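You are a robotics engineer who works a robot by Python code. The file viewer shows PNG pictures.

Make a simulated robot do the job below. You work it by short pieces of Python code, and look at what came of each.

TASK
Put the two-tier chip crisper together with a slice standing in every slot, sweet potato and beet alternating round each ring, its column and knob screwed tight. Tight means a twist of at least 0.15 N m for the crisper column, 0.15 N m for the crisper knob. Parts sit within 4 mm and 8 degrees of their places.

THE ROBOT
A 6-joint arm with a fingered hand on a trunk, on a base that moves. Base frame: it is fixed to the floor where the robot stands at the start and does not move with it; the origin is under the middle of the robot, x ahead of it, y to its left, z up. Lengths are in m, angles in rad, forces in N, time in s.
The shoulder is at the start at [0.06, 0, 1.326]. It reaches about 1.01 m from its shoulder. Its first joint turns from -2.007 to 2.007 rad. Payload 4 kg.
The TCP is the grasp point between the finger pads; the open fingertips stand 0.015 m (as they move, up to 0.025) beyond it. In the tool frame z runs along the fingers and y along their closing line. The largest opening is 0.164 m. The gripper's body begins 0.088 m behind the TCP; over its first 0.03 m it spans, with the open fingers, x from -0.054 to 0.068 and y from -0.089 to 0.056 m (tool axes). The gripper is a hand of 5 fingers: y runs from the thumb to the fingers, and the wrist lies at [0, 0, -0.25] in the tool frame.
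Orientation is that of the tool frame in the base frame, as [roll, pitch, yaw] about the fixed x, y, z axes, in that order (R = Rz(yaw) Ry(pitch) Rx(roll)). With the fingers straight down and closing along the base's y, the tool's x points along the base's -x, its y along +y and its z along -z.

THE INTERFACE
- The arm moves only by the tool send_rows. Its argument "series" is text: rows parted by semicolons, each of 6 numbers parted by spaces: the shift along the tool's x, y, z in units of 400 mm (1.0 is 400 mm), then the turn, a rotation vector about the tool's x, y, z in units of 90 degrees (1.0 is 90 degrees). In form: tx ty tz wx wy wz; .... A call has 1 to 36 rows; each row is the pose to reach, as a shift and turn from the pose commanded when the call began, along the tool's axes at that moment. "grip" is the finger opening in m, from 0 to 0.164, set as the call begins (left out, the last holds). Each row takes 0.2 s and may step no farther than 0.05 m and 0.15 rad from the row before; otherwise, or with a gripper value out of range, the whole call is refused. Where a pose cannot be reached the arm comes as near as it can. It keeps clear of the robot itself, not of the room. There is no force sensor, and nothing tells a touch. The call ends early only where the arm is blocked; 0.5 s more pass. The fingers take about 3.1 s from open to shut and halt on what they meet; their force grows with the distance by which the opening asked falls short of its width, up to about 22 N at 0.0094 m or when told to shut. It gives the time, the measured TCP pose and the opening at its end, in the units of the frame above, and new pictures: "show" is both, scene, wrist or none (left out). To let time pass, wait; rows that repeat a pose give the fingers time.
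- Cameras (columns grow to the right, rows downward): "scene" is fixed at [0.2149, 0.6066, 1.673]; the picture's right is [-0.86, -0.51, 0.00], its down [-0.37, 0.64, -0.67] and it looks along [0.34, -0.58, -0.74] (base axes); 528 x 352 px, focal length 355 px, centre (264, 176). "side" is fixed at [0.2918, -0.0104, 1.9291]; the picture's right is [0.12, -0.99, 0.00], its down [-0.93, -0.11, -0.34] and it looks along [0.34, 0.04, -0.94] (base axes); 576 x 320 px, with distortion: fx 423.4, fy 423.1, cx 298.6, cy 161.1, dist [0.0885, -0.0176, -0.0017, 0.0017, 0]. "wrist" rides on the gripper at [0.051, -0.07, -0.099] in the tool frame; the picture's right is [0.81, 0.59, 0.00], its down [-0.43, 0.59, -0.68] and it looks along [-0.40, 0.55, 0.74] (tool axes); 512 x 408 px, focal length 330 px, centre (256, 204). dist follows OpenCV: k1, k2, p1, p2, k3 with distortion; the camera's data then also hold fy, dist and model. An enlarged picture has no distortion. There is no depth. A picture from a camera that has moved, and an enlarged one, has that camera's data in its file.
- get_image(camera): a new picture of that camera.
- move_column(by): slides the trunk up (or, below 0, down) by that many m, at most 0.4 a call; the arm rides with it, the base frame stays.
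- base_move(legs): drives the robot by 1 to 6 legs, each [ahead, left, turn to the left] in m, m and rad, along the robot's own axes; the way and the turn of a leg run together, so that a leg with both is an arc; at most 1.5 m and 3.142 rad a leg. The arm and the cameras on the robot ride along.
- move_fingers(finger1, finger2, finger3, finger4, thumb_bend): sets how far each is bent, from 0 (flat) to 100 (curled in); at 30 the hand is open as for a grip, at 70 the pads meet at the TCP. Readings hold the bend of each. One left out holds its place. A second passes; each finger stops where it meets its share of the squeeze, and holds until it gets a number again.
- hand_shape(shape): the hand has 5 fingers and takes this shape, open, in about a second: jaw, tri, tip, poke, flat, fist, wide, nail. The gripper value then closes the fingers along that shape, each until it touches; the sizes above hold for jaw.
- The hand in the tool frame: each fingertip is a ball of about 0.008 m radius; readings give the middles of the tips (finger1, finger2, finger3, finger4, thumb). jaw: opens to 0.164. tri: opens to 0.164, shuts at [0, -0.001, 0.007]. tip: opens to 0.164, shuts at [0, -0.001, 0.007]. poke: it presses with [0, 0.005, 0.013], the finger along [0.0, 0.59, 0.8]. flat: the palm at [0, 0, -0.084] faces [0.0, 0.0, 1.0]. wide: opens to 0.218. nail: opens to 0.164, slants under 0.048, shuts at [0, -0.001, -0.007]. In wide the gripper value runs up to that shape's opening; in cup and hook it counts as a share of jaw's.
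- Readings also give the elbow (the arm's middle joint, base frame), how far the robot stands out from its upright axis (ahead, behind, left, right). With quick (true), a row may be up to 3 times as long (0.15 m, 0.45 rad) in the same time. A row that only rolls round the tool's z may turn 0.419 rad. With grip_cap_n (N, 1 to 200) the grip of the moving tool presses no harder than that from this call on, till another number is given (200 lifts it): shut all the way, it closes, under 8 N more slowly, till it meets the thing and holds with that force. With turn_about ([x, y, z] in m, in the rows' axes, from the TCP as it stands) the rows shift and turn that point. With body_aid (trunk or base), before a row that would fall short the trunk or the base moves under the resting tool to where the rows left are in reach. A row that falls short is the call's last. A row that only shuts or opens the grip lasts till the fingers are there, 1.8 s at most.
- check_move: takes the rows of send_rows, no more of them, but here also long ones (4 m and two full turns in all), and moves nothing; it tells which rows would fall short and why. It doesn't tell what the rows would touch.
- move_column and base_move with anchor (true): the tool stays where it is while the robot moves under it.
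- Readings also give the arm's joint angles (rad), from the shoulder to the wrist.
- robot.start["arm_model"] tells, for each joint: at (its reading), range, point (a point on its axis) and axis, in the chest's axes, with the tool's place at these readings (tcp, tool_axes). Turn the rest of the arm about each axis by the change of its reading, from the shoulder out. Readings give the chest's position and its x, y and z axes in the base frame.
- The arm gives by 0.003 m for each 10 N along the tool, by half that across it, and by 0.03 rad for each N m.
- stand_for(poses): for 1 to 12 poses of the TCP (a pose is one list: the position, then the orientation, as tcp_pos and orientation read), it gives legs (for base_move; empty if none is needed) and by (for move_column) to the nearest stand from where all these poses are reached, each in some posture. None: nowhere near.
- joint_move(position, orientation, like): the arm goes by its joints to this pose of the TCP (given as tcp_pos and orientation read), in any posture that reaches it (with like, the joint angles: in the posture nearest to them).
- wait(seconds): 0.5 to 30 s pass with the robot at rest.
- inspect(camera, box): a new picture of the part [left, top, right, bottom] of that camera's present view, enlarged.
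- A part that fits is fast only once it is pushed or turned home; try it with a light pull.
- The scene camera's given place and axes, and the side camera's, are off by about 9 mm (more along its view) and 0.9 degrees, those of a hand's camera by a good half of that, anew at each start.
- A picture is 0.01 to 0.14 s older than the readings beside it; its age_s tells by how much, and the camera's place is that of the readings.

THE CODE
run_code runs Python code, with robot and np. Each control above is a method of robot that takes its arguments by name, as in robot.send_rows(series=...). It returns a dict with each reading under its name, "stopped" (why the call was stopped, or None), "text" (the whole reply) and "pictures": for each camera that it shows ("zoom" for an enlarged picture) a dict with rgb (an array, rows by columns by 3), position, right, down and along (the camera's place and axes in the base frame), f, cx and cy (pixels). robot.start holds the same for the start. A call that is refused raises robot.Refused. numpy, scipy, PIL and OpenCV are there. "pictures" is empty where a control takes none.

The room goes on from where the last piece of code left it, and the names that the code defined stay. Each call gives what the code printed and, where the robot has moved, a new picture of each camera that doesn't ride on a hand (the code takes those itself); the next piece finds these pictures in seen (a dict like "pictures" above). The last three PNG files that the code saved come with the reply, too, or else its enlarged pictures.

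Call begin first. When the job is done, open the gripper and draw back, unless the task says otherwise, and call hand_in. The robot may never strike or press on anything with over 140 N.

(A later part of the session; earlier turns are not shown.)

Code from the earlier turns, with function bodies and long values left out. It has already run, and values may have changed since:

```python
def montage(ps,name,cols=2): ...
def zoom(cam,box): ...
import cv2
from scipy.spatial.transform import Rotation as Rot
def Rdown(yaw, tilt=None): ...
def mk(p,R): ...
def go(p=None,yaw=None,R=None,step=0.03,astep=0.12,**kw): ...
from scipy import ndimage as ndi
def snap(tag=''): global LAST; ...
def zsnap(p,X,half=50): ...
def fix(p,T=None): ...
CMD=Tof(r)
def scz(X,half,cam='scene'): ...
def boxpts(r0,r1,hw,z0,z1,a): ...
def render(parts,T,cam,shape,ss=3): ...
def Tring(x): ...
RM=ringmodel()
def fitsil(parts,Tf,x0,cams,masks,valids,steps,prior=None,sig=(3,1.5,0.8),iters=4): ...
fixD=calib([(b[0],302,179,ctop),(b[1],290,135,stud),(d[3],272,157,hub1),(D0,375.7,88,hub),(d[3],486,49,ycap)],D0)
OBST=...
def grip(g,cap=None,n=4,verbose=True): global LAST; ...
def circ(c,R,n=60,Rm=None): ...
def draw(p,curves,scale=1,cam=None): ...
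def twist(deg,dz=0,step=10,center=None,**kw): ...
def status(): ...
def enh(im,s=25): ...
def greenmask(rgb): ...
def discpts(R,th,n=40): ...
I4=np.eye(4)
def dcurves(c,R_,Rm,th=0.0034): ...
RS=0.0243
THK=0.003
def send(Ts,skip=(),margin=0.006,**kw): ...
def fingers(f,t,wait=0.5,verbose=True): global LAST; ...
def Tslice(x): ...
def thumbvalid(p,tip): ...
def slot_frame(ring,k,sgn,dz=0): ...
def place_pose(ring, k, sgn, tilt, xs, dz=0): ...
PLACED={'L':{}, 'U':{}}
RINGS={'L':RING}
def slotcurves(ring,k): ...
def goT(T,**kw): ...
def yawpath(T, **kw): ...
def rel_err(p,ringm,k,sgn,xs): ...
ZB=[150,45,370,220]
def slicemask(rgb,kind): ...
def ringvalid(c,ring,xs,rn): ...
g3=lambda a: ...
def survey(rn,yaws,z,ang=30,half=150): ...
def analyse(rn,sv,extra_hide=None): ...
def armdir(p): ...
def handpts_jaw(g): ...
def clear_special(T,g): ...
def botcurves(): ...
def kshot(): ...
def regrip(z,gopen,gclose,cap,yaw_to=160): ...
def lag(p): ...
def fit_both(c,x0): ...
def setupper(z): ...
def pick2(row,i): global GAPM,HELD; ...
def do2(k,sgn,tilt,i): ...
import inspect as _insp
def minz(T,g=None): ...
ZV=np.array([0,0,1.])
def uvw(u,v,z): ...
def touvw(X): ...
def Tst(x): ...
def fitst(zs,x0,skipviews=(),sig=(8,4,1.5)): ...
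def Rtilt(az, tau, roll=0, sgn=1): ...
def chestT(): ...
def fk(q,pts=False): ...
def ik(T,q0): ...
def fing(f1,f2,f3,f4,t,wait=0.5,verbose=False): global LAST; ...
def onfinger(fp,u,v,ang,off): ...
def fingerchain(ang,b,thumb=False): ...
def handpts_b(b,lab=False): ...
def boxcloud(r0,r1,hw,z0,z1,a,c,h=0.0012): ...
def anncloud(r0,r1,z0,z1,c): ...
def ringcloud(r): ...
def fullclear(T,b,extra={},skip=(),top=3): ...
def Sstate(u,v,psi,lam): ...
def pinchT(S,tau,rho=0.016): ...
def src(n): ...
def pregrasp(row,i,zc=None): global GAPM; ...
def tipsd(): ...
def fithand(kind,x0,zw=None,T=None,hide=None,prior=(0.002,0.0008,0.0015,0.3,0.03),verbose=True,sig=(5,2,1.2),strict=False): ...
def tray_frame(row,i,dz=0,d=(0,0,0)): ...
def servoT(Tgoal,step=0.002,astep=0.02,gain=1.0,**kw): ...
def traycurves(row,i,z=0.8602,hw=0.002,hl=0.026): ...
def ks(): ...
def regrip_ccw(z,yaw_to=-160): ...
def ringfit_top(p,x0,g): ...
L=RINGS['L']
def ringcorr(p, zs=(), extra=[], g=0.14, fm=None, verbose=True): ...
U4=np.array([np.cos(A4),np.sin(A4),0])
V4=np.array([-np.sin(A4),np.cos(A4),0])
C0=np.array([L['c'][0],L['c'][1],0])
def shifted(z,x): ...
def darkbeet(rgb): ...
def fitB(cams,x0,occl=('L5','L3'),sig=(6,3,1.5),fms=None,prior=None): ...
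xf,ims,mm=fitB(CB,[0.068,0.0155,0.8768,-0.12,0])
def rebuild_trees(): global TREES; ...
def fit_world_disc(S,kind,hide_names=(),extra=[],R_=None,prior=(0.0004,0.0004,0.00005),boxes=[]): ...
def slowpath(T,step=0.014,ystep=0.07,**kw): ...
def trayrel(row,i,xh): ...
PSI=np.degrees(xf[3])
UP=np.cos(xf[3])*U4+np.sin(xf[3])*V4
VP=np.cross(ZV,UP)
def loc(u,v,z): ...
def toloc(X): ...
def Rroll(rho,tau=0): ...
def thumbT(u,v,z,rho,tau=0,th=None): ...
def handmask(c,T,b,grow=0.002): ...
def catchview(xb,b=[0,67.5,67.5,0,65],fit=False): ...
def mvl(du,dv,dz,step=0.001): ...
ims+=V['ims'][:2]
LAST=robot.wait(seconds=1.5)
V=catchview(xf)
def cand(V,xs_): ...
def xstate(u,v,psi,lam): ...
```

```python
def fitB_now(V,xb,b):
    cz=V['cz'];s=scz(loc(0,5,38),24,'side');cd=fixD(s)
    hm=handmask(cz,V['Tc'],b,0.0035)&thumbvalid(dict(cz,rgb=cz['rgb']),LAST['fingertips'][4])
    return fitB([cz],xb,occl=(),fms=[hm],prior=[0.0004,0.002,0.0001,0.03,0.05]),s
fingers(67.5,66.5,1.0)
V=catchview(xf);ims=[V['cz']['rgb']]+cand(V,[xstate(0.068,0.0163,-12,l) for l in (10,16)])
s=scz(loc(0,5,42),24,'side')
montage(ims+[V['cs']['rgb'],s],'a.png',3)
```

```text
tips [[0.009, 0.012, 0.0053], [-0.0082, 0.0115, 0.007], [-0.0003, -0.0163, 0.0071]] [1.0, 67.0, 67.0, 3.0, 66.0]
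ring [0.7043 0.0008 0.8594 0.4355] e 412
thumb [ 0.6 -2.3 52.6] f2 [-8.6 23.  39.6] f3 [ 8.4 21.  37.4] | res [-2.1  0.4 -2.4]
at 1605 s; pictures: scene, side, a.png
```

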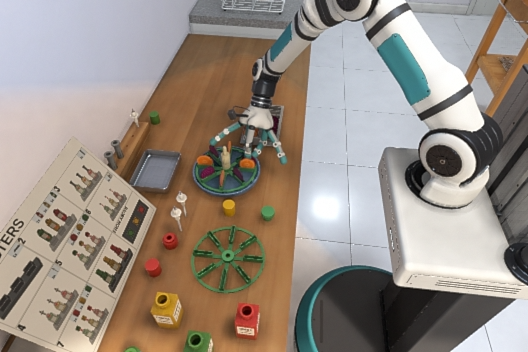

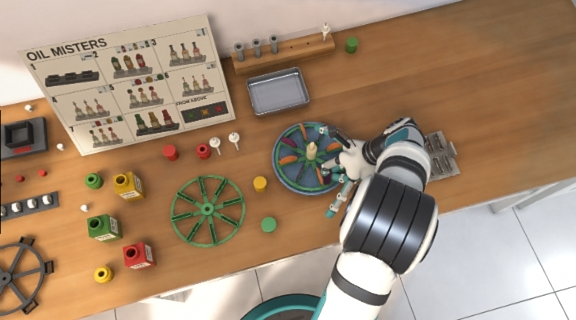

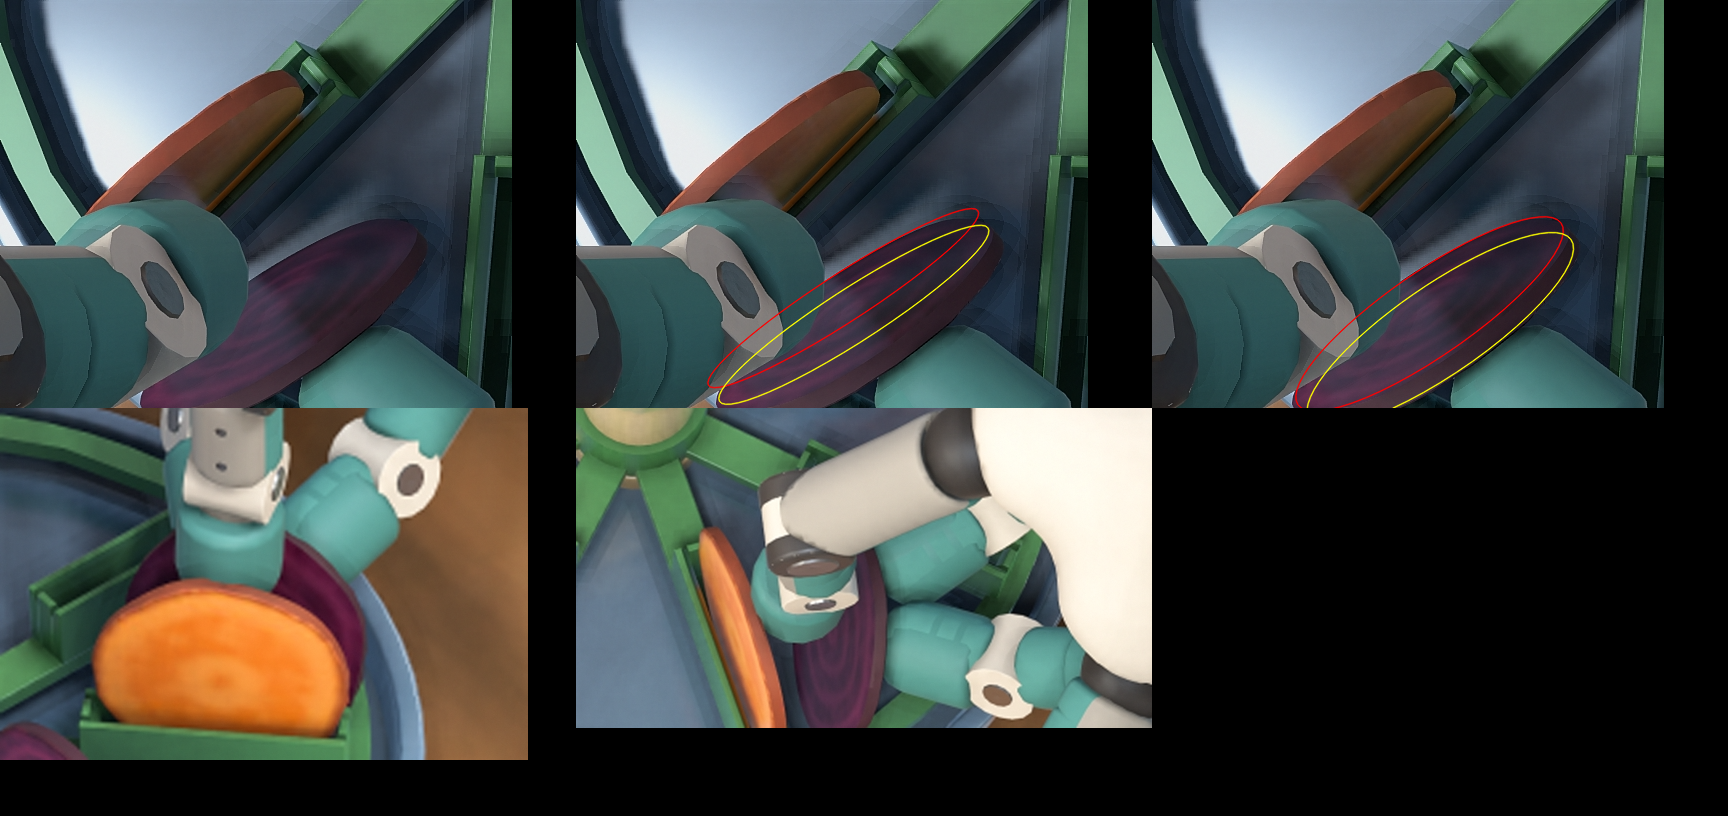

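```python
def fitB2(V,xb,b):
    cz=V['cz'];sh=(408,512)
    tips=LAST['fingertips'];hm=thumbvalid(V['cz'],tips[4])
    m=cv2.morphologyEx(slicemask(cz['rgb'],1),cv2.MORPH_CLOSE,np.ones((9,9)));m=np.maximum(m,ndi.binary_fill_holes(m>0.5))
    def tox(a): return xstate(a[0],a[1],np.degrees(a[2]),np.degrees(a[3]))
    a0=np.array(xb,float)
    v=hm&(render([discpts(RS+0.005,0.012)],Tst(tox(a0)),cz,sh,1)>0.5)
    a,e=fitsil([discpts(RS,THK)],lambda a:Tst(tox(a)),a0,[cz],[m.astype(np.float32)],[v.astype(np.float32)],[3e-4,3e-4,0.01,0.01],sig=(5,2),prior=[0.001,0.001,0.05,0.05])
    print('floor u v',np.round(a[:2]*1e3,1),'yaw %.1f lean %.1f'%tuple(np.degrees(a[2:])),'e %.0f'%e)
    S=Tst(tox(a));cv=dcurves(S[:3,3],RS,S[:3,:3],THK)
    print('tips in slice frame',[np.round((np.linalg.inv(S)@np.r_[w,1])[:3]*1e3,1) for w in V['W']])
    return a,S,[draw(cz,cv,1,cz),(255*(0.7*m+0.3)*v).astype(np.uint8)[...,None].repeat(3,2),draw(V['cs'],cv,1,V['cs'])]
aB,SBn,ims=fitB2(V,[0.068,0.0163,np.radians(-13),np.radians(17)],None);montage(ims,'a.png',3)
for lam in (21,23,25):
    for tau in (4,8,12):
        S=Sstate(aB[0],aB[1],np.degrees(aB[2]),lam);T=pinchT(S,tau,0.0145)
        print(lam,tau,fullclear(T,[0,68.5,68.5,0,67],top=2),fullclear(T,[22,69,69,22,69],top=3))
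```

```text
floor u v [67.8 16.4] yaw -12.5 lean 16.3 e 76
tips in slice frame [array([  1.6, -16.9,  25.9]), array([-8.9, 10.5, 20.3]), array([ 8.2, 10.1, 17.9])]
21 4 [(2.4, 'L4', 'f5.0'), (6.9, 'L', 'f2.0')] [(4.9, 'L4', 'f5.1'), (6.0, 'L7', 'f1.0'), (7.5, 'L', 'f2.0')]
21 8 [(1.9, 'L4', 'f5.0'), (7.9, 'L', 'f2.0')] [(4.4, 'L4', 'f5.0'), (8.5, 'L', 'f2.0'), (10.4, 'L7', 'f1.0')]
21 12 [(1.3, 'L4', 'f5.0'), (8.9, 'L', 'f2.0')] [(3.9, 'L4', 'f5.0'), (9.5, 'L', 'f2.0'), (12.9, 'colm', 'f1.0')]
23 4 [(4.4, 'L4', 'f5.0'), (5.6, 'L', 'f2.0')] [(5.5, 'L7', 'f1.0'), (6.2, 'L', 'f2.0'), (6.9, 'L4', 'f5.1')]
23 8 [(3.9, 'L4', 'f5.0'), (6.6, 'L', 'f2.0')] [(6.4, 'L4', 'f5.1'), (7.2, 'L', 'f2.0'), (10.2, 'L7', 'f1.0')]
23 12 [(3.3, 'L4', 'f5.0'), (7.6, 'L', 'f2.0')] [(5.9, 'L4', 'f5.0'), (8.2, 'L', 'f2.0'), (14.8, 'colm', 'f1.0')]
25 4 [(4.3, 'L', 'f2.0'), (6.5, 'L4', 'f5.0')] [(4.9, 'L', 'f2.0'), (5.2, 'L7', 'f1.0'), (8.9, 'L4', 'f5.1')]
25 8 [(5.3, 'L', 'f2.0'), (5.9, 'L4', 'f5.0')] [(5.9, 'L', 'f2.0'), (8.4, 'L4', 'f5.1'), (10.1, 'L7', 'f1.0')]
25 12 [(5.4, 'L4', 'f5.0'), (6.2, 'L', 'f2.0')] [(6.9, 'L', 'f2.0'), (7.9, 'L4', 'f5.1'), (15.8, 'L7', 'f1.0')]
at 1605 s; pictures: a.png
```

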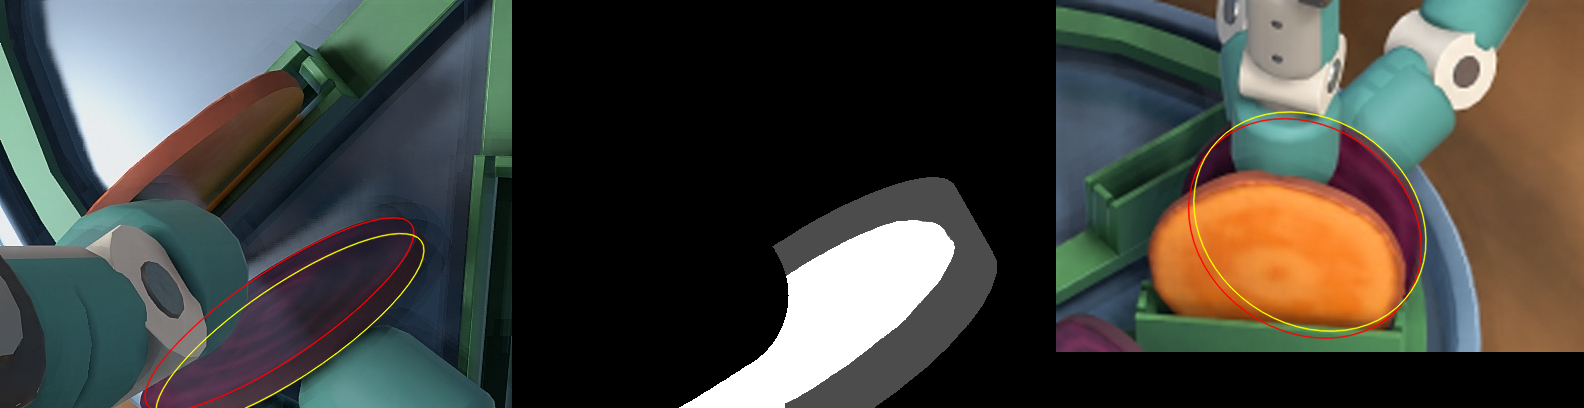

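```python
St=Sstate(0.0672,0.0164,-11.5,24);TGB=pinchT(St,8,0.0145)@mk([0,-0.0015,0],np.eye(3))
E=V['Tc']@np.linalg.inv(CMD);off=V['Tc'][:3,3]-CMD[:3,3];off=0.5*off+0.5*np.array([-0.0012,0.0003,-0.0015]);print(off)
Tcmd=TGB.copy();Tcmd[:3,3]-=off
FM=np.array([0,0.0118,0.0065,1]);T0=CMD.copy();rv=Rot.from_matrix(Tcmd[:3,:3]@T0[:3,:3].T).as_rotvec()
def mid(s):
    R=Rot.from_rotvec(rv*s).as_matrix()@T0[:3,:3];f=(T0@FM)[:3]*(1-s)+(Tcmd@FM)[:3]*s+VP*0.0012*np.sin(np.pi*s);return mk(f-R@FM[:3],R)
for s_ in (0.25,0.5,0.75,1):
    T=mid(s_);T[:3,3]+=off;print(s_,toloc((T@FM)[:3]),fullclear(T,[0,67.5,67.5,0,66.5],top=2))
send([mid(s_) for s_ in np.linspace(0,0.55,10)[1:]],skip=('col',),verbose=False)
V=catchview(xstate(0.0675,0.0164,-12,20),[0,67.5,67.5,0,66.5]);aB,SBn,ims=fitB2(V,[0.0675,0.0164,np.radians(-12),np.radians(21)],None)
montage(ims,'a.png',3)
```

```text
[-0.0016  0.0003 -0.002 ]
0.25 [ 0.3 23.7 36.8] [(6.1, 'L4', 'f5.0'), (8.9, 'L', 'f2.0')]
0.5 [ 0.7 24.8 35. ] [(6.0, 'L4', 'f5.0'), (7.4, 'L', 'f2.0')]
0.75 [ 1.1 25.2 33.1] [(4.8, 'L4', 'f5.0'), (6.2, 'L', 'f2.0')]
1 [ 1.5 25.1 31.3] [(3.0, 'L4', 'f5.0'), (5.1, 'L', 'f2.0')]
ring [0.7037 0.0017 0.8599 0.4377] e 361
thumb [ 0.1 -0.1 47.5] f2 [-8.5 26.4 36.8] f3 [ 8.4 24.  33.9] | res [-1.1  0.3 -1.5]
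floor u v [67.3 16.5] yaw -13.1 lean 21.9 e 105
tips in slice frame [array([  1.5, -17.8,  20.1]), array([-8.7, 10.2, 19.8]), array([ 8.3, 10.1, 16.6])]
at 1608 s; pictures: scene, side, a.png
```

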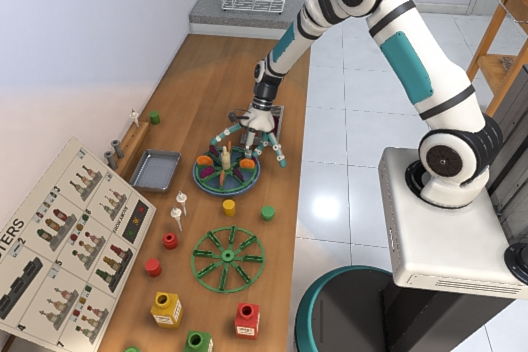

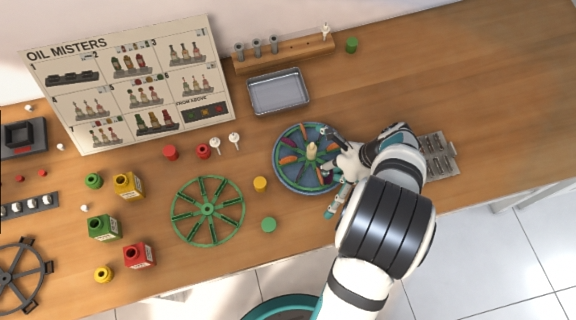

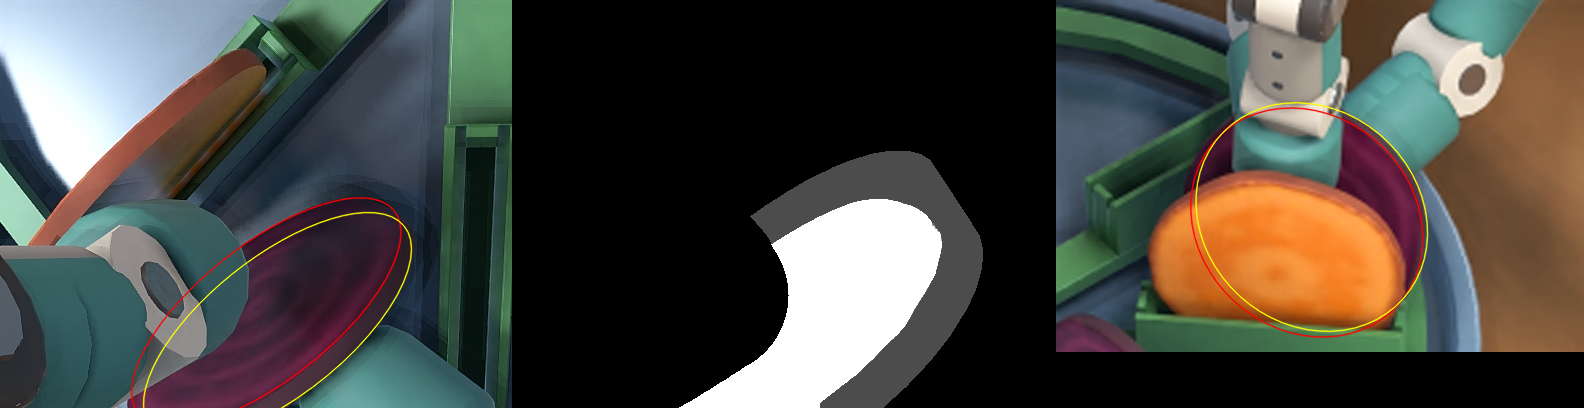

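```python
send([mid(s_) for s_ in np.linspace(0.55,1,8)[1:]],skip=('col',),verbose=False)
fingers(67.5,68,0.8)
go(CMD[:3,3]+CMD[:3,:3]@np.array([0,0.0003,0.0012]),step=0.0006,skip=('col',),verbose=False)
V=catchview(xstate(0.067,0.0164,-12,24),[0,67.5,67.5,0,68]);aB,SBn,ims=fitB2(V,[0.067,0.0164,np.radians(-12),np.radians(24)],None)
Tt=np.linalg.inv(V['Tc'])@SBn;print('in tool',Tt[:3,3]*1e3,'normal',Tt[:3,1])
montage(ims,'a.png',3)
```

```text
tips [[0.009, 0.012, 0.0053], [-0.0082, 0.0115, 0.007], [0.0005, -0.0115, 0.0067]] [1.0, 67.0, 67.0, 3.0, 68.0]
ring [0.7043 0.0013 0.86   0.437 ] e 473
thumb [ 0.6  4.  40. ] f2 [-6.9 26.7 32.7] f3 [ 9.8 24.  29.2] | res [-2.  -0.2 -1.4]
floor u v [66.7 16.6] yaw -13.5 lean 24.7 e 130
tips in slice frame [array([  2.3, -13.1,  14. ]), array([-6.8, 10.1, 16.6]), array([10.1, 10.2, 12.9])]
in tool [ 0.6452  1.5589 20.9574] normal [-0.0342  0.9994  0.0041]
at 1613 s; pictures: scene, side, a.png
```

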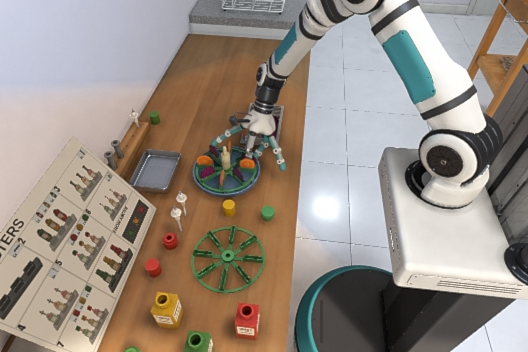

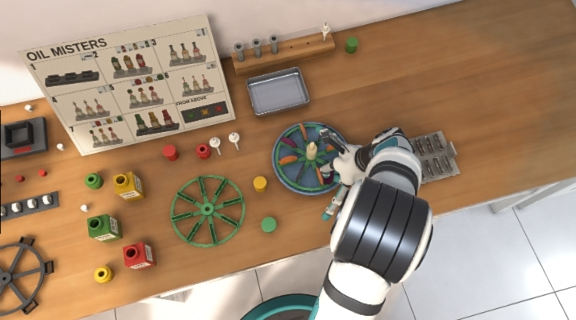

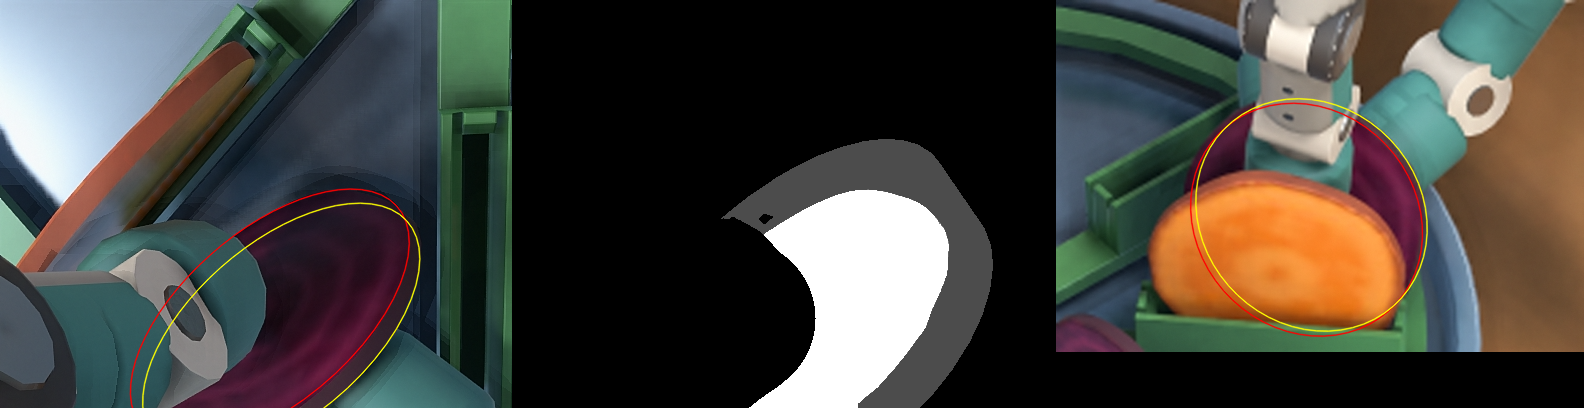

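```python
go(CMD[:3,3]+CMD[:3,:3]@np.array([0,0.001,0]),skip=('col',),verbose=False)
grip(0.0,4,n=10,verbose=False);LAST=robot.wait(seconds=1);print(tipsd(),LAST['bend'])
go(CMD[:3,3]+[0,0,0.004],step=0.001,skip=('col',),verbose=False);LAST=robot.wait(seconds=1.5)
xh,cov,im0,m2=fithand(1,[0.0005,-0.001,0.021,0.0,0]);assert cov>0.9 and abs(xh[3])<0.2
go(CMD[:3,3]+[0,0,0.03],step=0.003,skip=('col',),verbose=False);LAST=robot.wait(seconds=1.0)
xh,cov,im1,m2=fithand(1,xh)
montage([im0,im1,scz(loc(0,10,50),30)],'a.png',3)
```

```text
dy 15.8 dz 0.6 mid 0.6 [20.0, 69.0, 68.0, 20.0, 70.0]
hand: x 0.6 ypinch -0.5 z 19.8 lean 1.5 yaw 1.8 | bottom y -1.4 | cover 1.00 e 125 | dy 15.8 dz 0.6 mid 0.6
hand: x 0.5 ypinch -0.5 z 19.9 lean 1.7 yaw 2.6 | bottom y -1.6 | cover 1.00 e 114 | dy 15.8 dz 0.6 mid 0.6
at 1623 s; pictures: scene, side, a.png
```

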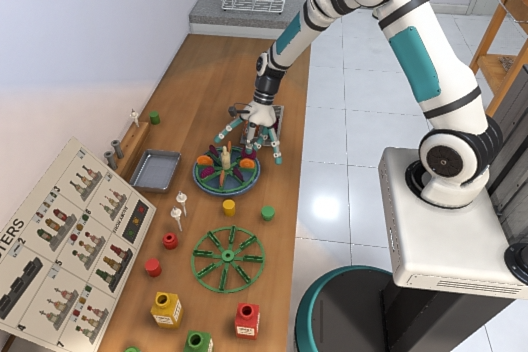

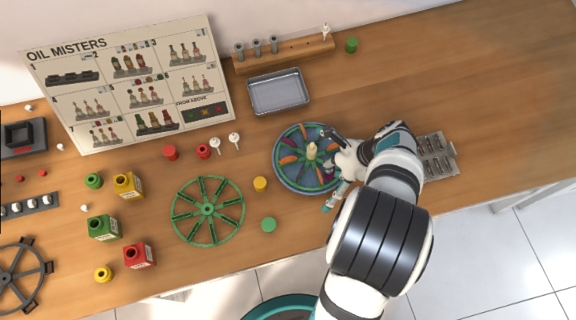

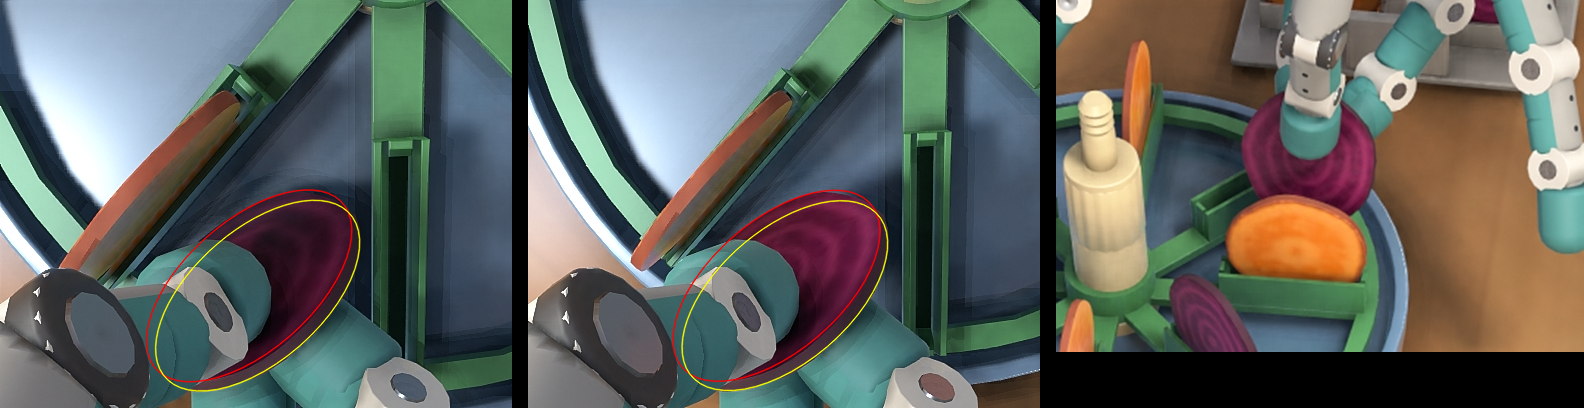

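```python
BH=[22,69,69,22,69]
def ringmeasure(rn,p,z,xs):
    c=fix(p);cz=fix(z);ring=RINGS[rn]
    vs_=[ringvalid(c,ring,xs,rn)&handmask(c,p['T'],BH,0.004),ringvalid(cz,ring,xs,rn)]
    x,e=fitsil(RM,Tring,[*ring['c'],ring['a']],[c,cz],[greenmask(c['rgb']),greenmask(cz['rgb'])],[vs_[0].astype(np.float32),0.6*vs_[1].astype(np.float32)],[0.0004,0.0004,0.0006,0.005],prior=[1,1,0.0002,0.002],sig=(3,1.2))
    return dict(c=x[:3],a=x[3]),e,vs_
def measure3(rn,k,sgn,xs0,kind,lab='',inslot=False):
    p=snap();z=zoom('wrist',ZB);z['T']=p['T'];cz=fix(z);ring=RINGS[rn];hide=None
    if inslot: hide=ndi.binary_dilation(render([boxpts(0.0399,0.0918,0.0051,0,0.0171,ring['a']+k*np.pi/4)+ring['c']],I4,cz,(408,512),1)>0.5,iterations=6)
    xn,cov,im,m_=fithand(kind,xs0,z,p['T'],hide=hide,verbose=False,prior=(0.001,0.0005,0.001,0.1,0.02))
    xs=xs0 if inslot else xn
    ringm,e,vs_=ringmeasure(rn,p,z,xs);cc,bot,lean,yw=rel_err(p,ringm,k,sgn,xs)
    print(lab,'ring',np.round([*ringm['c'],ringm['a']],4),'| hand',np.round(xn[:3]*1e3,1),np.round(np.degrees(xn[3:]),1),'cov %.2f'%cov,'| along %.1f up %.1f across %.1f lean %.1f yaw %.1f'%(cc[0]*1e3,-cc[2]*1e3,bot[1]*1e3,np.degrees(lean),np.degrees(yw)))
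    Tw=p['T']@Tslice(xs);im=draw(z,dcurves(Tw[:3,3],RS,Tw[:3,:3],THK)+slotcurves(ringm,k))
    return dict(p=p,z=z,ring=ringm,c=cc,bot=bot,lean=lean,yaw=yw,im=im,xs=xs,xn=xn,cov=cov,v=vs_,m=m_)
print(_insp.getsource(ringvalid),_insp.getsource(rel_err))
U=CMD.copy();U[2,3]=1.0;slowpath(U,step=0.008,skip=('col',))
T=place_pose(L,5,-1,np.radians(10),xh,0.02);U=T.copy();U[2,3]=1.0;slowpath(U,ystep=0.05,skip=('col',))
xh,cov,im0,m2=fithand(1,xh);assert cov>0.9
T=place_pose(L,5,-1,np.radians(10),xh,0.02);print(fullclear(T,BH),fullclear(place_pose(L,5,-1,np.radians(10),xh,0),BH))
slowpath(T,step=0.008,skip=('col',))
M=measure3('L',5,-1,xh,1,'hover');montage([im0,M['im'],M['m']],'a.png',3)
```

```text
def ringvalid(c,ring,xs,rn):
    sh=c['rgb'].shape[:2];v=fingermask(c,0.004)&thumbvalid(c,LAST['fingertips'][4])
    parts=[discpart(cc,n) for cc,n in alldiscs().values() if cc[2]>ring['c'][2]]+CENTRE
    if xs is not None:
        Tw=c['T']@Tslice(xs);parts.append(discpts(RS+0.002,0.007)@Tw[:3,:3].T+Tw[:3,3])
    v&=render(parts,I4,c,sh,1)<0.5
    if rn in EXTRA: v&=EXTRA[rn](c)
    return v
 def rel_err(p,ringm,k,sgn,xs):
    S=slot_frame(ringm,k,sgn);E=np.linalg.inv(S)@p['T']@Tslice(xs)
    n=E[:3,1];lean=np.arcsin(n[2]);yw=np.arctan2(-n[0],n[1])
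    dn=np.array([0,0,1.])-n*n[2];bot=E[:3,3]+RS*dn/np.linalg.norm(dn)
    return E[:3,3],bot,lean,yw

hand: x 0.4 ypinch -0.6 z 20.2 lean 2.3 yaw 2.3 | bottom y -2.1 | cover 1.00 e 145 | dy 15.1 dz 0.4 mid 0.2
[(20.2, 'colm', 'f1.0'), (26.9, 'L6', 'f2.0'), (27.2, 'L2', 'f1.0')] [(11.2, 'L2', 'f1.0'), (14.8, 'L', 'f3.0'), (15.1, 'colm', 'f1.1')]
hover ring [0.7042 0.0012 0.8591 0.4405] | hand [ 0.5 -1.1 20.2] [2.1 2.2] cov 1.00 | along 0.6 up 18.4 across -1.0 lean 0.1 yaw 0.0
at 1635 s; pictures: scene, side, a.png
```

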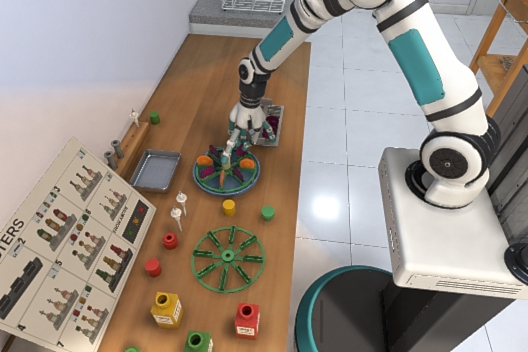

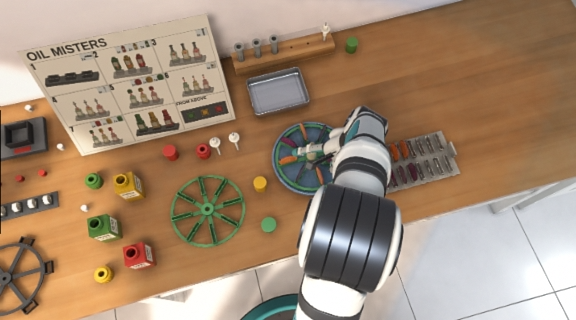

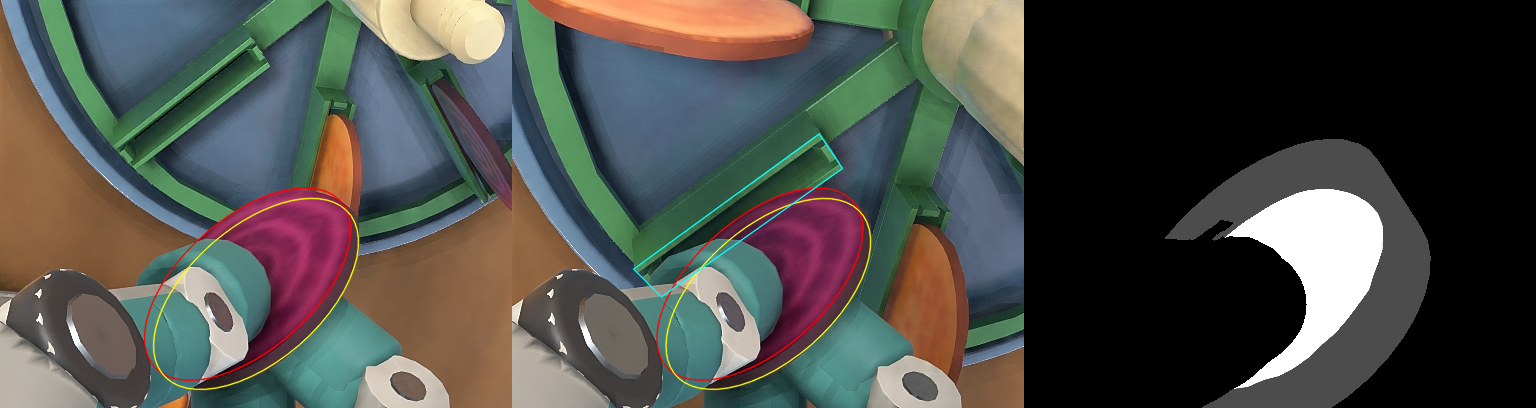

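```python
SKA=('col','colb','upper')
def correct3(M,k,sgn,dz,gain=1.0,rot=True,step=0.002):
    S=slot_frame(M['ring'],k,sgn);d=-gain*(S[:3,0]*M['c'][0]+S[:3,1]*M['bot'][1])+[0,0,dz]
    T=CMD.copy()
    if rot and (abs(M['lean'])>0.015 or abs(M['yaw'])>0.02):
        Rw=Rot.from_rotvec(-M['lean']*S[:3,0]-0.7*M['yaw']*S[:3,2]).as_matrix()
        Tw=CMD@Tslice(M['xs']);piv=Tw[:3,3]+[0,0,-RS]
        T=mk(piv+Rw@(CMD[:3,3]-piv),Rw@CMD[:3,:3])
    T[:3,3]+=d
    fc=fullclear(T,BH);assert fc[0][0]>2,fc
    goT(T,step=step,astep=0.02,verbose=False,skip=SKA)
def insert3(rn,k,sgn,kind,M):
    correct3(M,k,sgn,-(-M['c'][2]-0.016))
    for it in range(5):
        M=measure3(rn,k,sgn,M['xs'],kind,' near');assert M['cov']>0.9
        if abs(M['bot'][1])<0.0006 and abs(M['c'][0])<0.001 and abs(M['lean'])<0.025: break
        correct3(M,k,sgn,0,0.85)
    else:
        if abs(M['bot'][1])>0.001: raise RuntimeError('not aligned')
    M1=M
    correct3(M,k,sgn,-0.001,0.5,False);go(CMD[:3,3]+[0,0,-(-M['c'][2]-0.001-0.0095)],step=0.0015,verbose=False,skip=SKA)
    M=measure3(rn,k,sgn,M1['xs'],kind,' in  ',True);M2=M
    if abs(M['xn'][2]-M1['xs'][2])>0.0015 or abs(M['xn'][3]-M1['xs'][3])>0.08 or M['cov']<0.85:
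        montage([M1['im'],M['im']],'a.png',2);raise RuntimeError('slice moved in hand')
    correct3(M,k,sgn,-0.001,0.4,False);go(CMD[:3,3]+[0,0,-(-M['c'][2]-0.001+0.0003)],step=0.0015,verbose=False,skip=SKA)
    M=measure3(rn,k,sgn,M1['xs'],kind,' down',True)
    if abs(M['xn'][2]-M1['xs'][2])>0.003 or M['cov']<0.85:
        montage([M1['im'],M2['im'],M['im']],'a.png',3);raise RuntimeError('slice not down')
    fingers(67,65.5,1.0,False);PLACED[rn][k]=kind
    go(CMD[:3,3]+[0,0,0.028],step=0.004,verbose=False,skip=SKA)
    p=snap();S=slot_frame(M['ring'],k,1);z=zsnap(p,S[:3,3],90);c=fix(z)
    top=discpts(RS-0.003,THK);top[:,2]=np.minimum(top[:,2],0.004)
    ins=(render([top],S,c,(408,512),1)>0.5)&thumbvalid(z,LAST['fingertips'][4]);print('  seated cover %.2f'%slicemask(z['rgb'],kind)[ins].mean())
    return [M1['im'],M['im'],draw(z,dcurves(S[:3,3],RS,S[:3,:3],THK)+slotcurves(M['ring'],k))]
ims=insert3('L',5,-1,1,M);montage(ims,'a.png',3)
```

```text
near ring [0.704  0.0005 0.8587 0.4401] | hand [ 0.5 -1.1 20.2] [2.  2.2] cov 1.00 | along 0.1 up 16.0 across -0.5 lean -0.0 yaw 0.0
 in   ring [0.7032 0.0003 0.8587 0.4405] | hand [ 0.7 -1.2 20.2] [2.6 1.9] cov 1.00 | along -0.7 up 10.3 across -0.2 lean 0.0 yaw 0.0
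 down ring [0.7037 0.0006 0.859  0.4409] | hand [ 0.8 -1.4 20.1] [3.5 1.9] cov 0.87 | along -0.0 up 0.2 across -0.1 lean 0.0 yaw 0.0
  seated cover 1.00
at 1646 s; pictures: scene, side, a.png
```

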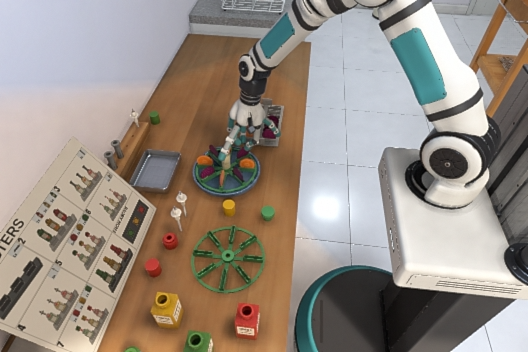

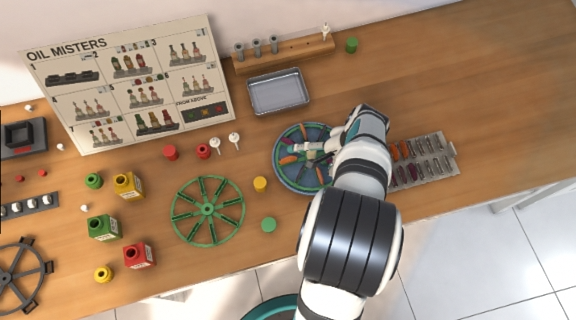

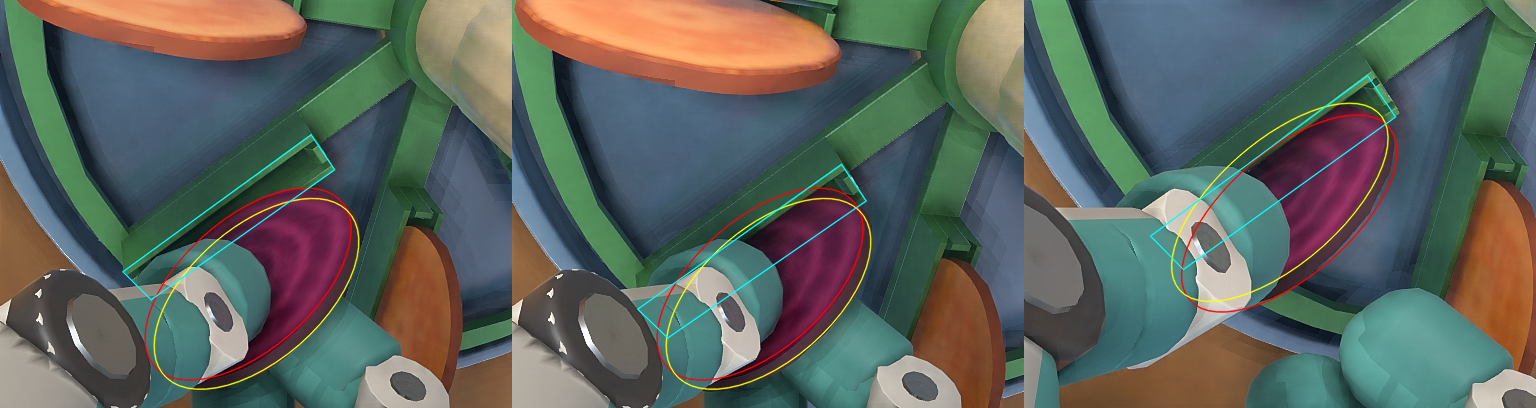

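```python
go([CMD[0,3],CMD[1,3],1.03],step=0.015,verbose=False,skip=('col',))
yawpath(mk([CMD[0,3],CMD[1,3],1.03],Rdown(np.radians(-20))),verbose=False)
robot.send_rows(series='0 0 0 0 0 0',grip=0.14,grip_cap_n=200);LAST=robot.wait(seconds=3);GAPM=0.14
L['a']=0.4375
sv=survey('L',[-70,15,80,150],1.02)
res,rings,ims=analyse('L',sv);montage(ims,'a.png',2)
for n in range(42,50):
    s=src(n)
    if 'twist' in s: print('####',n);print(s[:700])
```

```text
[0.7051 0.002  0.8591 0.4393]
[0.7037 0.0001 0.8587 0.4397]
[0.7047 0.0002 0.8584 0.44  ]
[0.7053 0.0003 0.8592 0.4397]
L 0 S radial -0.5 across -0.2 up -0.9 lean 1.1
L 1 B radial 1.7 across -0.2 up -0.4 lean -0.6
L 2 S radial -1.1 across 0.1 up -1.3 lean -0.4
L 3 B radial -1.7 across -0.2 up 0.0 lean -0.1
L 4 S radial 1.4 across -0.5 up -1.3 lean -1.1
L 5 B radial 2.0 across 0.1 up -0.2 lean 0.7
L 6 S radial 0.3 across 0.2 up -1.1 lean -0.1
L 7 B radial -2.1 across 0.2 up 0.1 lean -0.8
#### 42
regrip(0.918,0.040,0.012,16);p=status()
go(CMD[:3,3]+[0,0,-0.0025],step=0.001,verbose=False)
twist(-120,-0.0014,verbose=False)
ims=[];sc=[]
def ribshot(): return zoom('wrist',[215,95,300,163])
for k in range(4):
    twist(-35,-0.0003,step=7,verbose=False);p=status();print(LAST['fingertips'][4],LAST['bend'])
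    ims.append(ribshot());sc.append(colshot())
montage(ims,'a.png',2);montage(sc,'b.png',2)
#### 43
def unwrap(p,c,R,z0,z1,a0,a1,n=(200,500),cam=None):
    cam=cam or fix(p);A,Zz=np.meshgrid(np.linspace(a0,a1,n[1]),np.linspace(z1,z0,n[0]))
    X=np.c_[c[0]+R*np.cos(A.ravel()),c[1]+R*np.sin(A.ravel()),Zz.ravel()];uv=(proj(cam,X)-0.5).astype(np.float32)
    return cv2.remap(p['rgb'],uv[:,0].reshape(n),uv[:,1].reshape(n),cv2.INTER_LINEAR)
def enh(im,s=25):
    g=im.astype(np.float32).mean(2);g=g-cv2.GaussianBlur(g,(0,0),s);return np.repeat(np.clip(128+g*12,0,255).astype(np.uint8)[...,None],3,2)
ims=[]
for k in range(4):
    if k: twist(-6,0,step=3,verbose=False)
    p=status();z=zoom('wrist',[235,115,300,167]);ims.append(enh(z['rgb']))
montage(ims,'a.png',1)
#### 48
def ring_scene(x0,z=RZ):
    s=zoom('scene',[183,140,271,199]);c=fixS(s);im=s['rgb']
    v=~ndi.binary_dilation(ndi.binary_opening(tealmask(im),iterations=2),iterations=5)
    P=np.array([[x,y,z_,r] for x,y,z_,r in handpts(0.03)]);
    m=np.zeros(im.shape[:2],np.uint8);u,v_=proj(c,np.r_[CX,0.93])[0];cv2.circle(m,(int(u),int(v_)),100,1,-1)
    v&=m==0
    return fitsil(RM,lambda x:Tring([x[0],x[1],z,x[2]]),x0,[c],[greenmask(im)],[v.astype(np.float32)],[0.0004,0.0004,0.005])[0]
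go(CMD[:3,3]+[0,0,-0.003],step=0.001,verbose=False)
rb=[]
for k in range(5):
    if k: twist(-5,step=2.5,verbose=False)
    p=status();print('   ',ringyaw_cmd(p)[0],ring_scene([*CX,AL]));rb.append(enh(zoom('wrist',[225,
at 1665 s; pictures: scene, side, a.png
```

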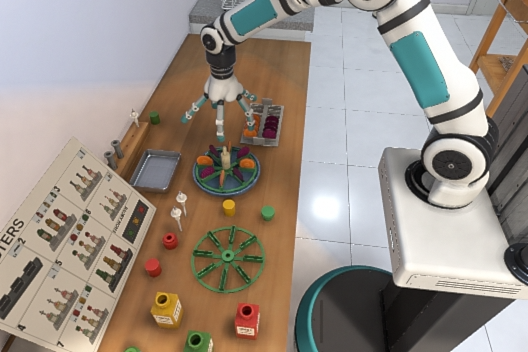

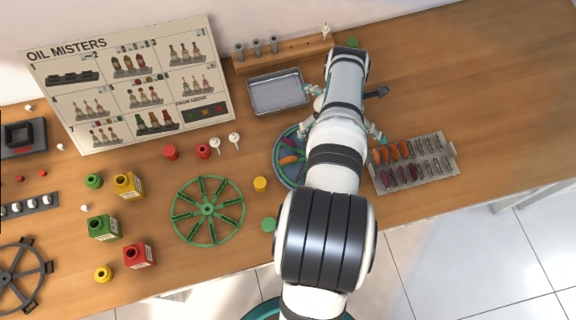

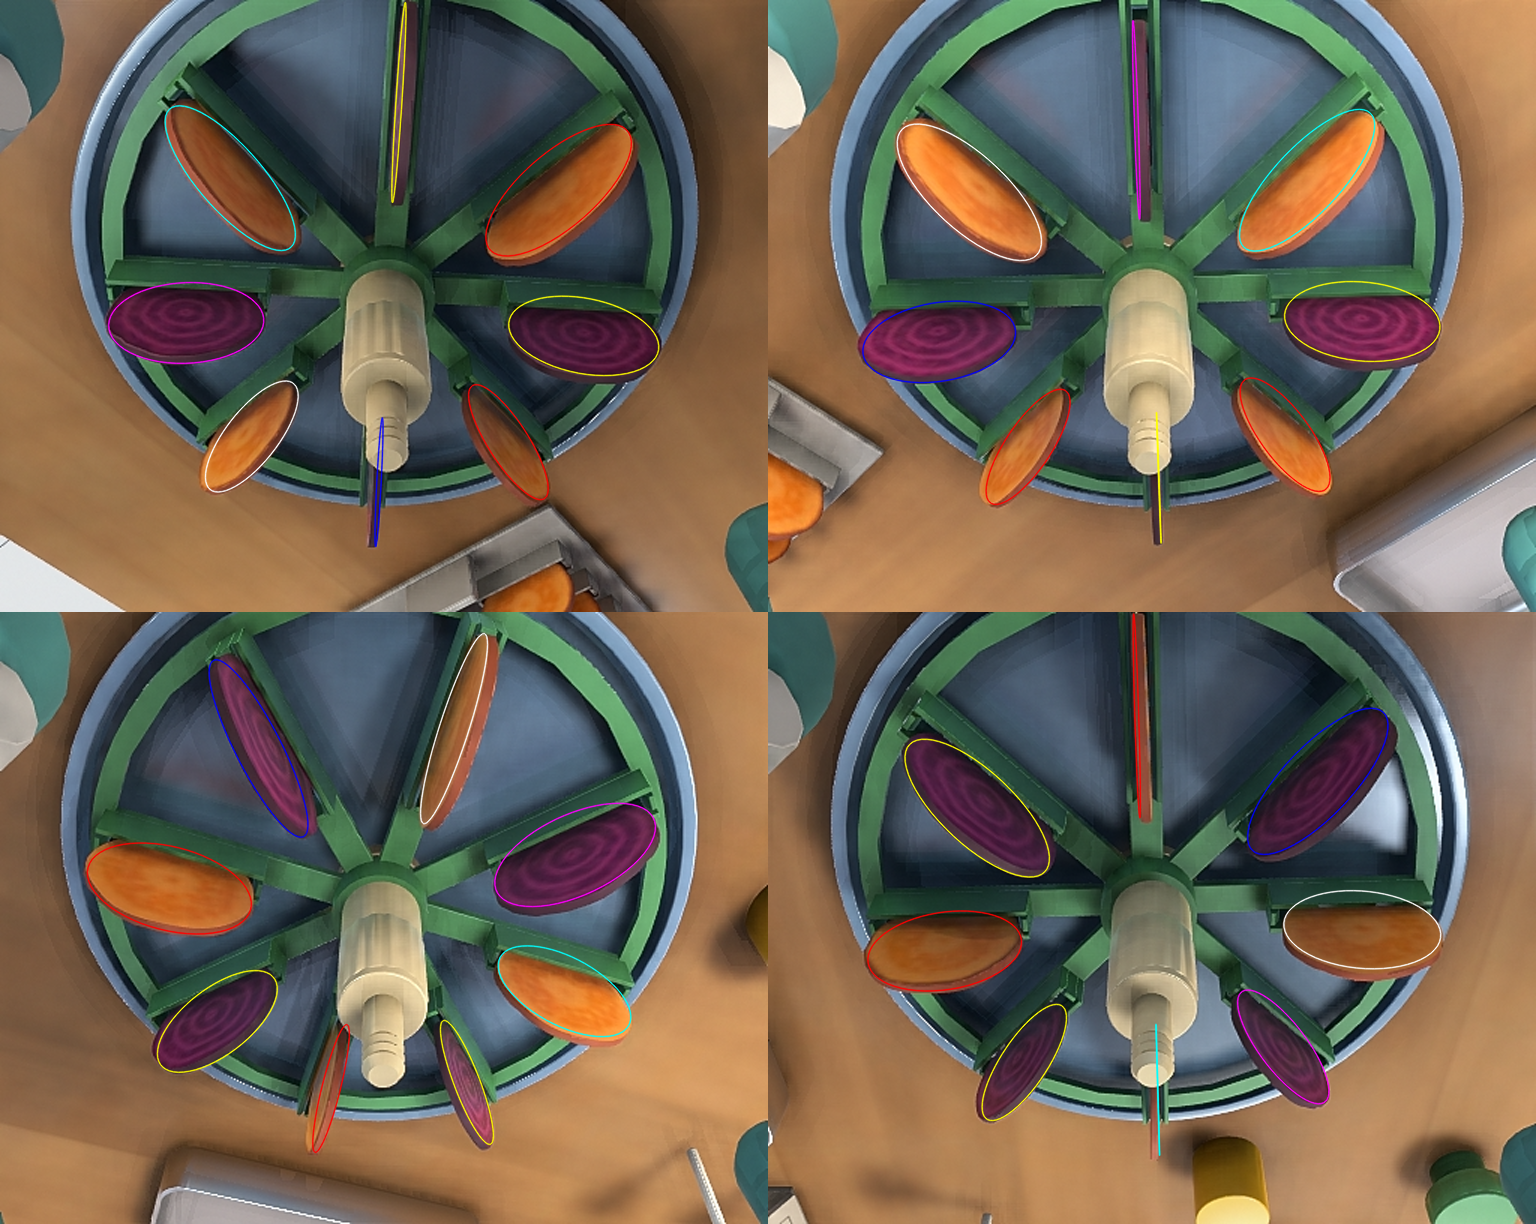

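```python
CX=np.array([0.7044,0.0006]);L['c'][:2]=CX;L['a']=0.4397;C0=np.r_[CX,0];rebuild_trees()
OBST['col']=(CX[0],CX[1],0.014,0.952);OBST['colb']=(CX[0],CX[1],0.0135,0.9215)
yawpath(mk([*CX,1.03],Rdown(np.radians(60))),verbose=False)
robot.hand_shape(shape='jaw');grip(0.040,200,n=16);GAPM=0.040;handpts=handpts_jaw
go([*CX,0.975],step=0.012,skip=SKA,verbose=False)
p=status();z=zoom('wrist',[190,70,330,182]);z['T']=p['T'];im0=draw(z,[circ([*CX,0.9213],0.013),circ([*CX,0.952],0.004)])
print(fullclear(mk([*CX,0.916],CMD[:3,:3]),[60]*5))
go([CX[0]+0.0005,CX[1]-0.0005,0.94],step=0.005,skip=SKA,verbose=False)
p=status();z=zoom('wrist',[190,85,330,197]);z['T']=p['T'];im1=draw(z,[circ([*CX,0.9213],0.013),circ([*CX,0.952],0.004)])
print((np.linalg.inv(p['T'])@np.r_[CX,0.92,1])[:3]*1e3)
montage([im0,im1],'a.png',2)
```

```text
gap 0.0389 [[0.0165, 0.0224, 0.0075], [-0.0163, 0.0236, 0.0073], [0.0001, -0.0279, 0.007]]
cmd z 0.9750 yaw 60 meas [0.7019 0.0015 0.9744] rot [1.5 3.2 2.3] 0.0389 q7 -1.016
[(5.3, 'colm', 'f5.0'), (9.8, 'L0', 'f3.0'), (10.4, 'L3', 'f1.0')]
cmd z 0.9400 yaw 60 meas [0.704  0.001  0.9386] rot [0.6 3.  1.9] 0.0389 q7 -1.016
[-0.5974 -0.1275 18.6255]
at 1680 s; pictures: scene, side, a.png
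```

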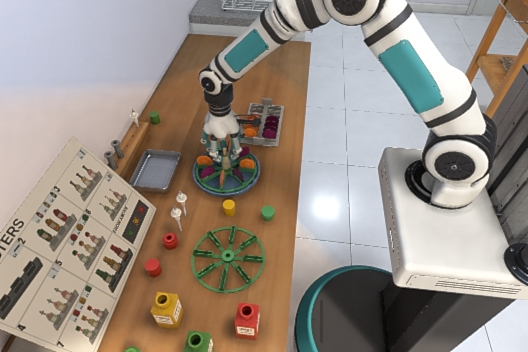

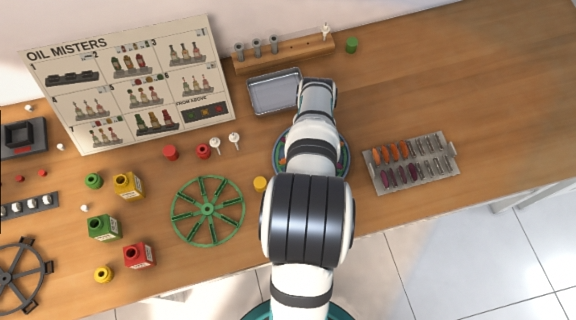

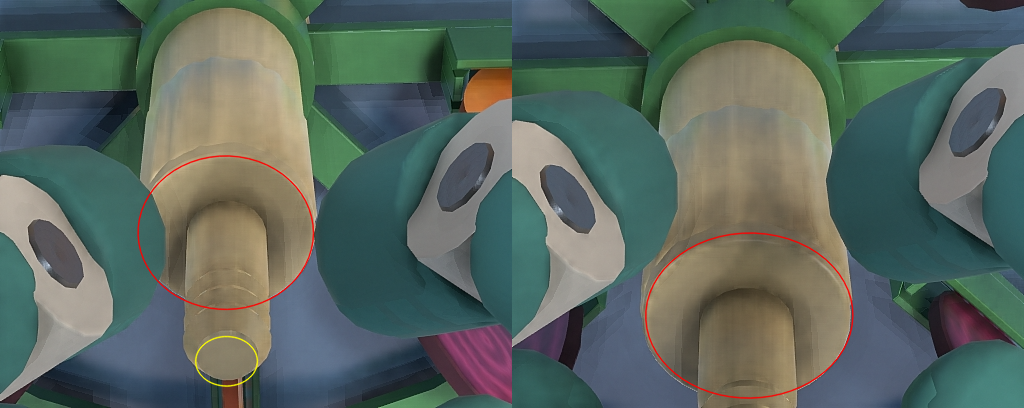

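```python
go([CMD[0,3],CMD[1,3],0.918],step=0.004,skip=SKA,verbose=False)
p=status();l0=[lag(p)];q0=LAST['joint angles'][-1]
grip(0.012,16,n=8);p=status();l0.append(lag(p));print('free lag',l0)
s0=zoom('scene',[183,140,271,199]);rb=[enh(zoom('wrist',[225,100,300,160])['rgb'])];LG=[]
for j in range(7):
    twist(-3,-0.00003,step=1.5,verbose=False,skip=SKA);p=status();LG.append(lag(p)-np.mean(l0))
    if LG[-1]>13: break
print(np.round(LG,1))
s1=zoom('scene',[183,140,271,199]);rb.append(enh(zoom('wrist',[225,100,300,160])['rgb']))
montage([s0,s1]+rb,'a.png',2)
```

```text
cmd z 0.9180 yaw 60 meas [0.7031 0.0011 0.9162] rot [0.5 3.7 1.8] 0.0389 q7 -1.018
gap 0.0203 [[0.0107, 0.0137, 0.0059], [-0.0095, 0.014, 0.0061], [-0.0003, -0.018, 0.0061]]
cmd z 0.9180 yaw 60 meas [0.7047 0.0006 0.9162] rot [1.8 4.7 2. ] 0.0203 q7 -1.018
free lag [np.float64(1.776215267391018), np.float64(1.9625363866054149)]
cmd z 0.9180 yaw 57 meas [0.7054 0.0005 0.9164] rot [3.3 3.7 5.3] 0.0202 q7 -0.974
cmd z 0.9179 yaw 54 meas [0.7051 0.0013 0.9161] rot [-0.6 -3.   6.7] 0.0201 q7 -0.915
cmd z 0.9179 yaw 51 meas [0.7051 0.0013 0.9162] rot [0.4 3.5 8.4] 0.0198 q7 -0.866
cmd z 0.9179 yaw 48 meas [0.7052 0.0011 0.9162] rot [ 3.6 -0.8 15.9] 0.0197 q7 -0.824
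[ 3.4  4.8  6.5 14. ]
at 1691 s; pictures: scene, side, a.png
```

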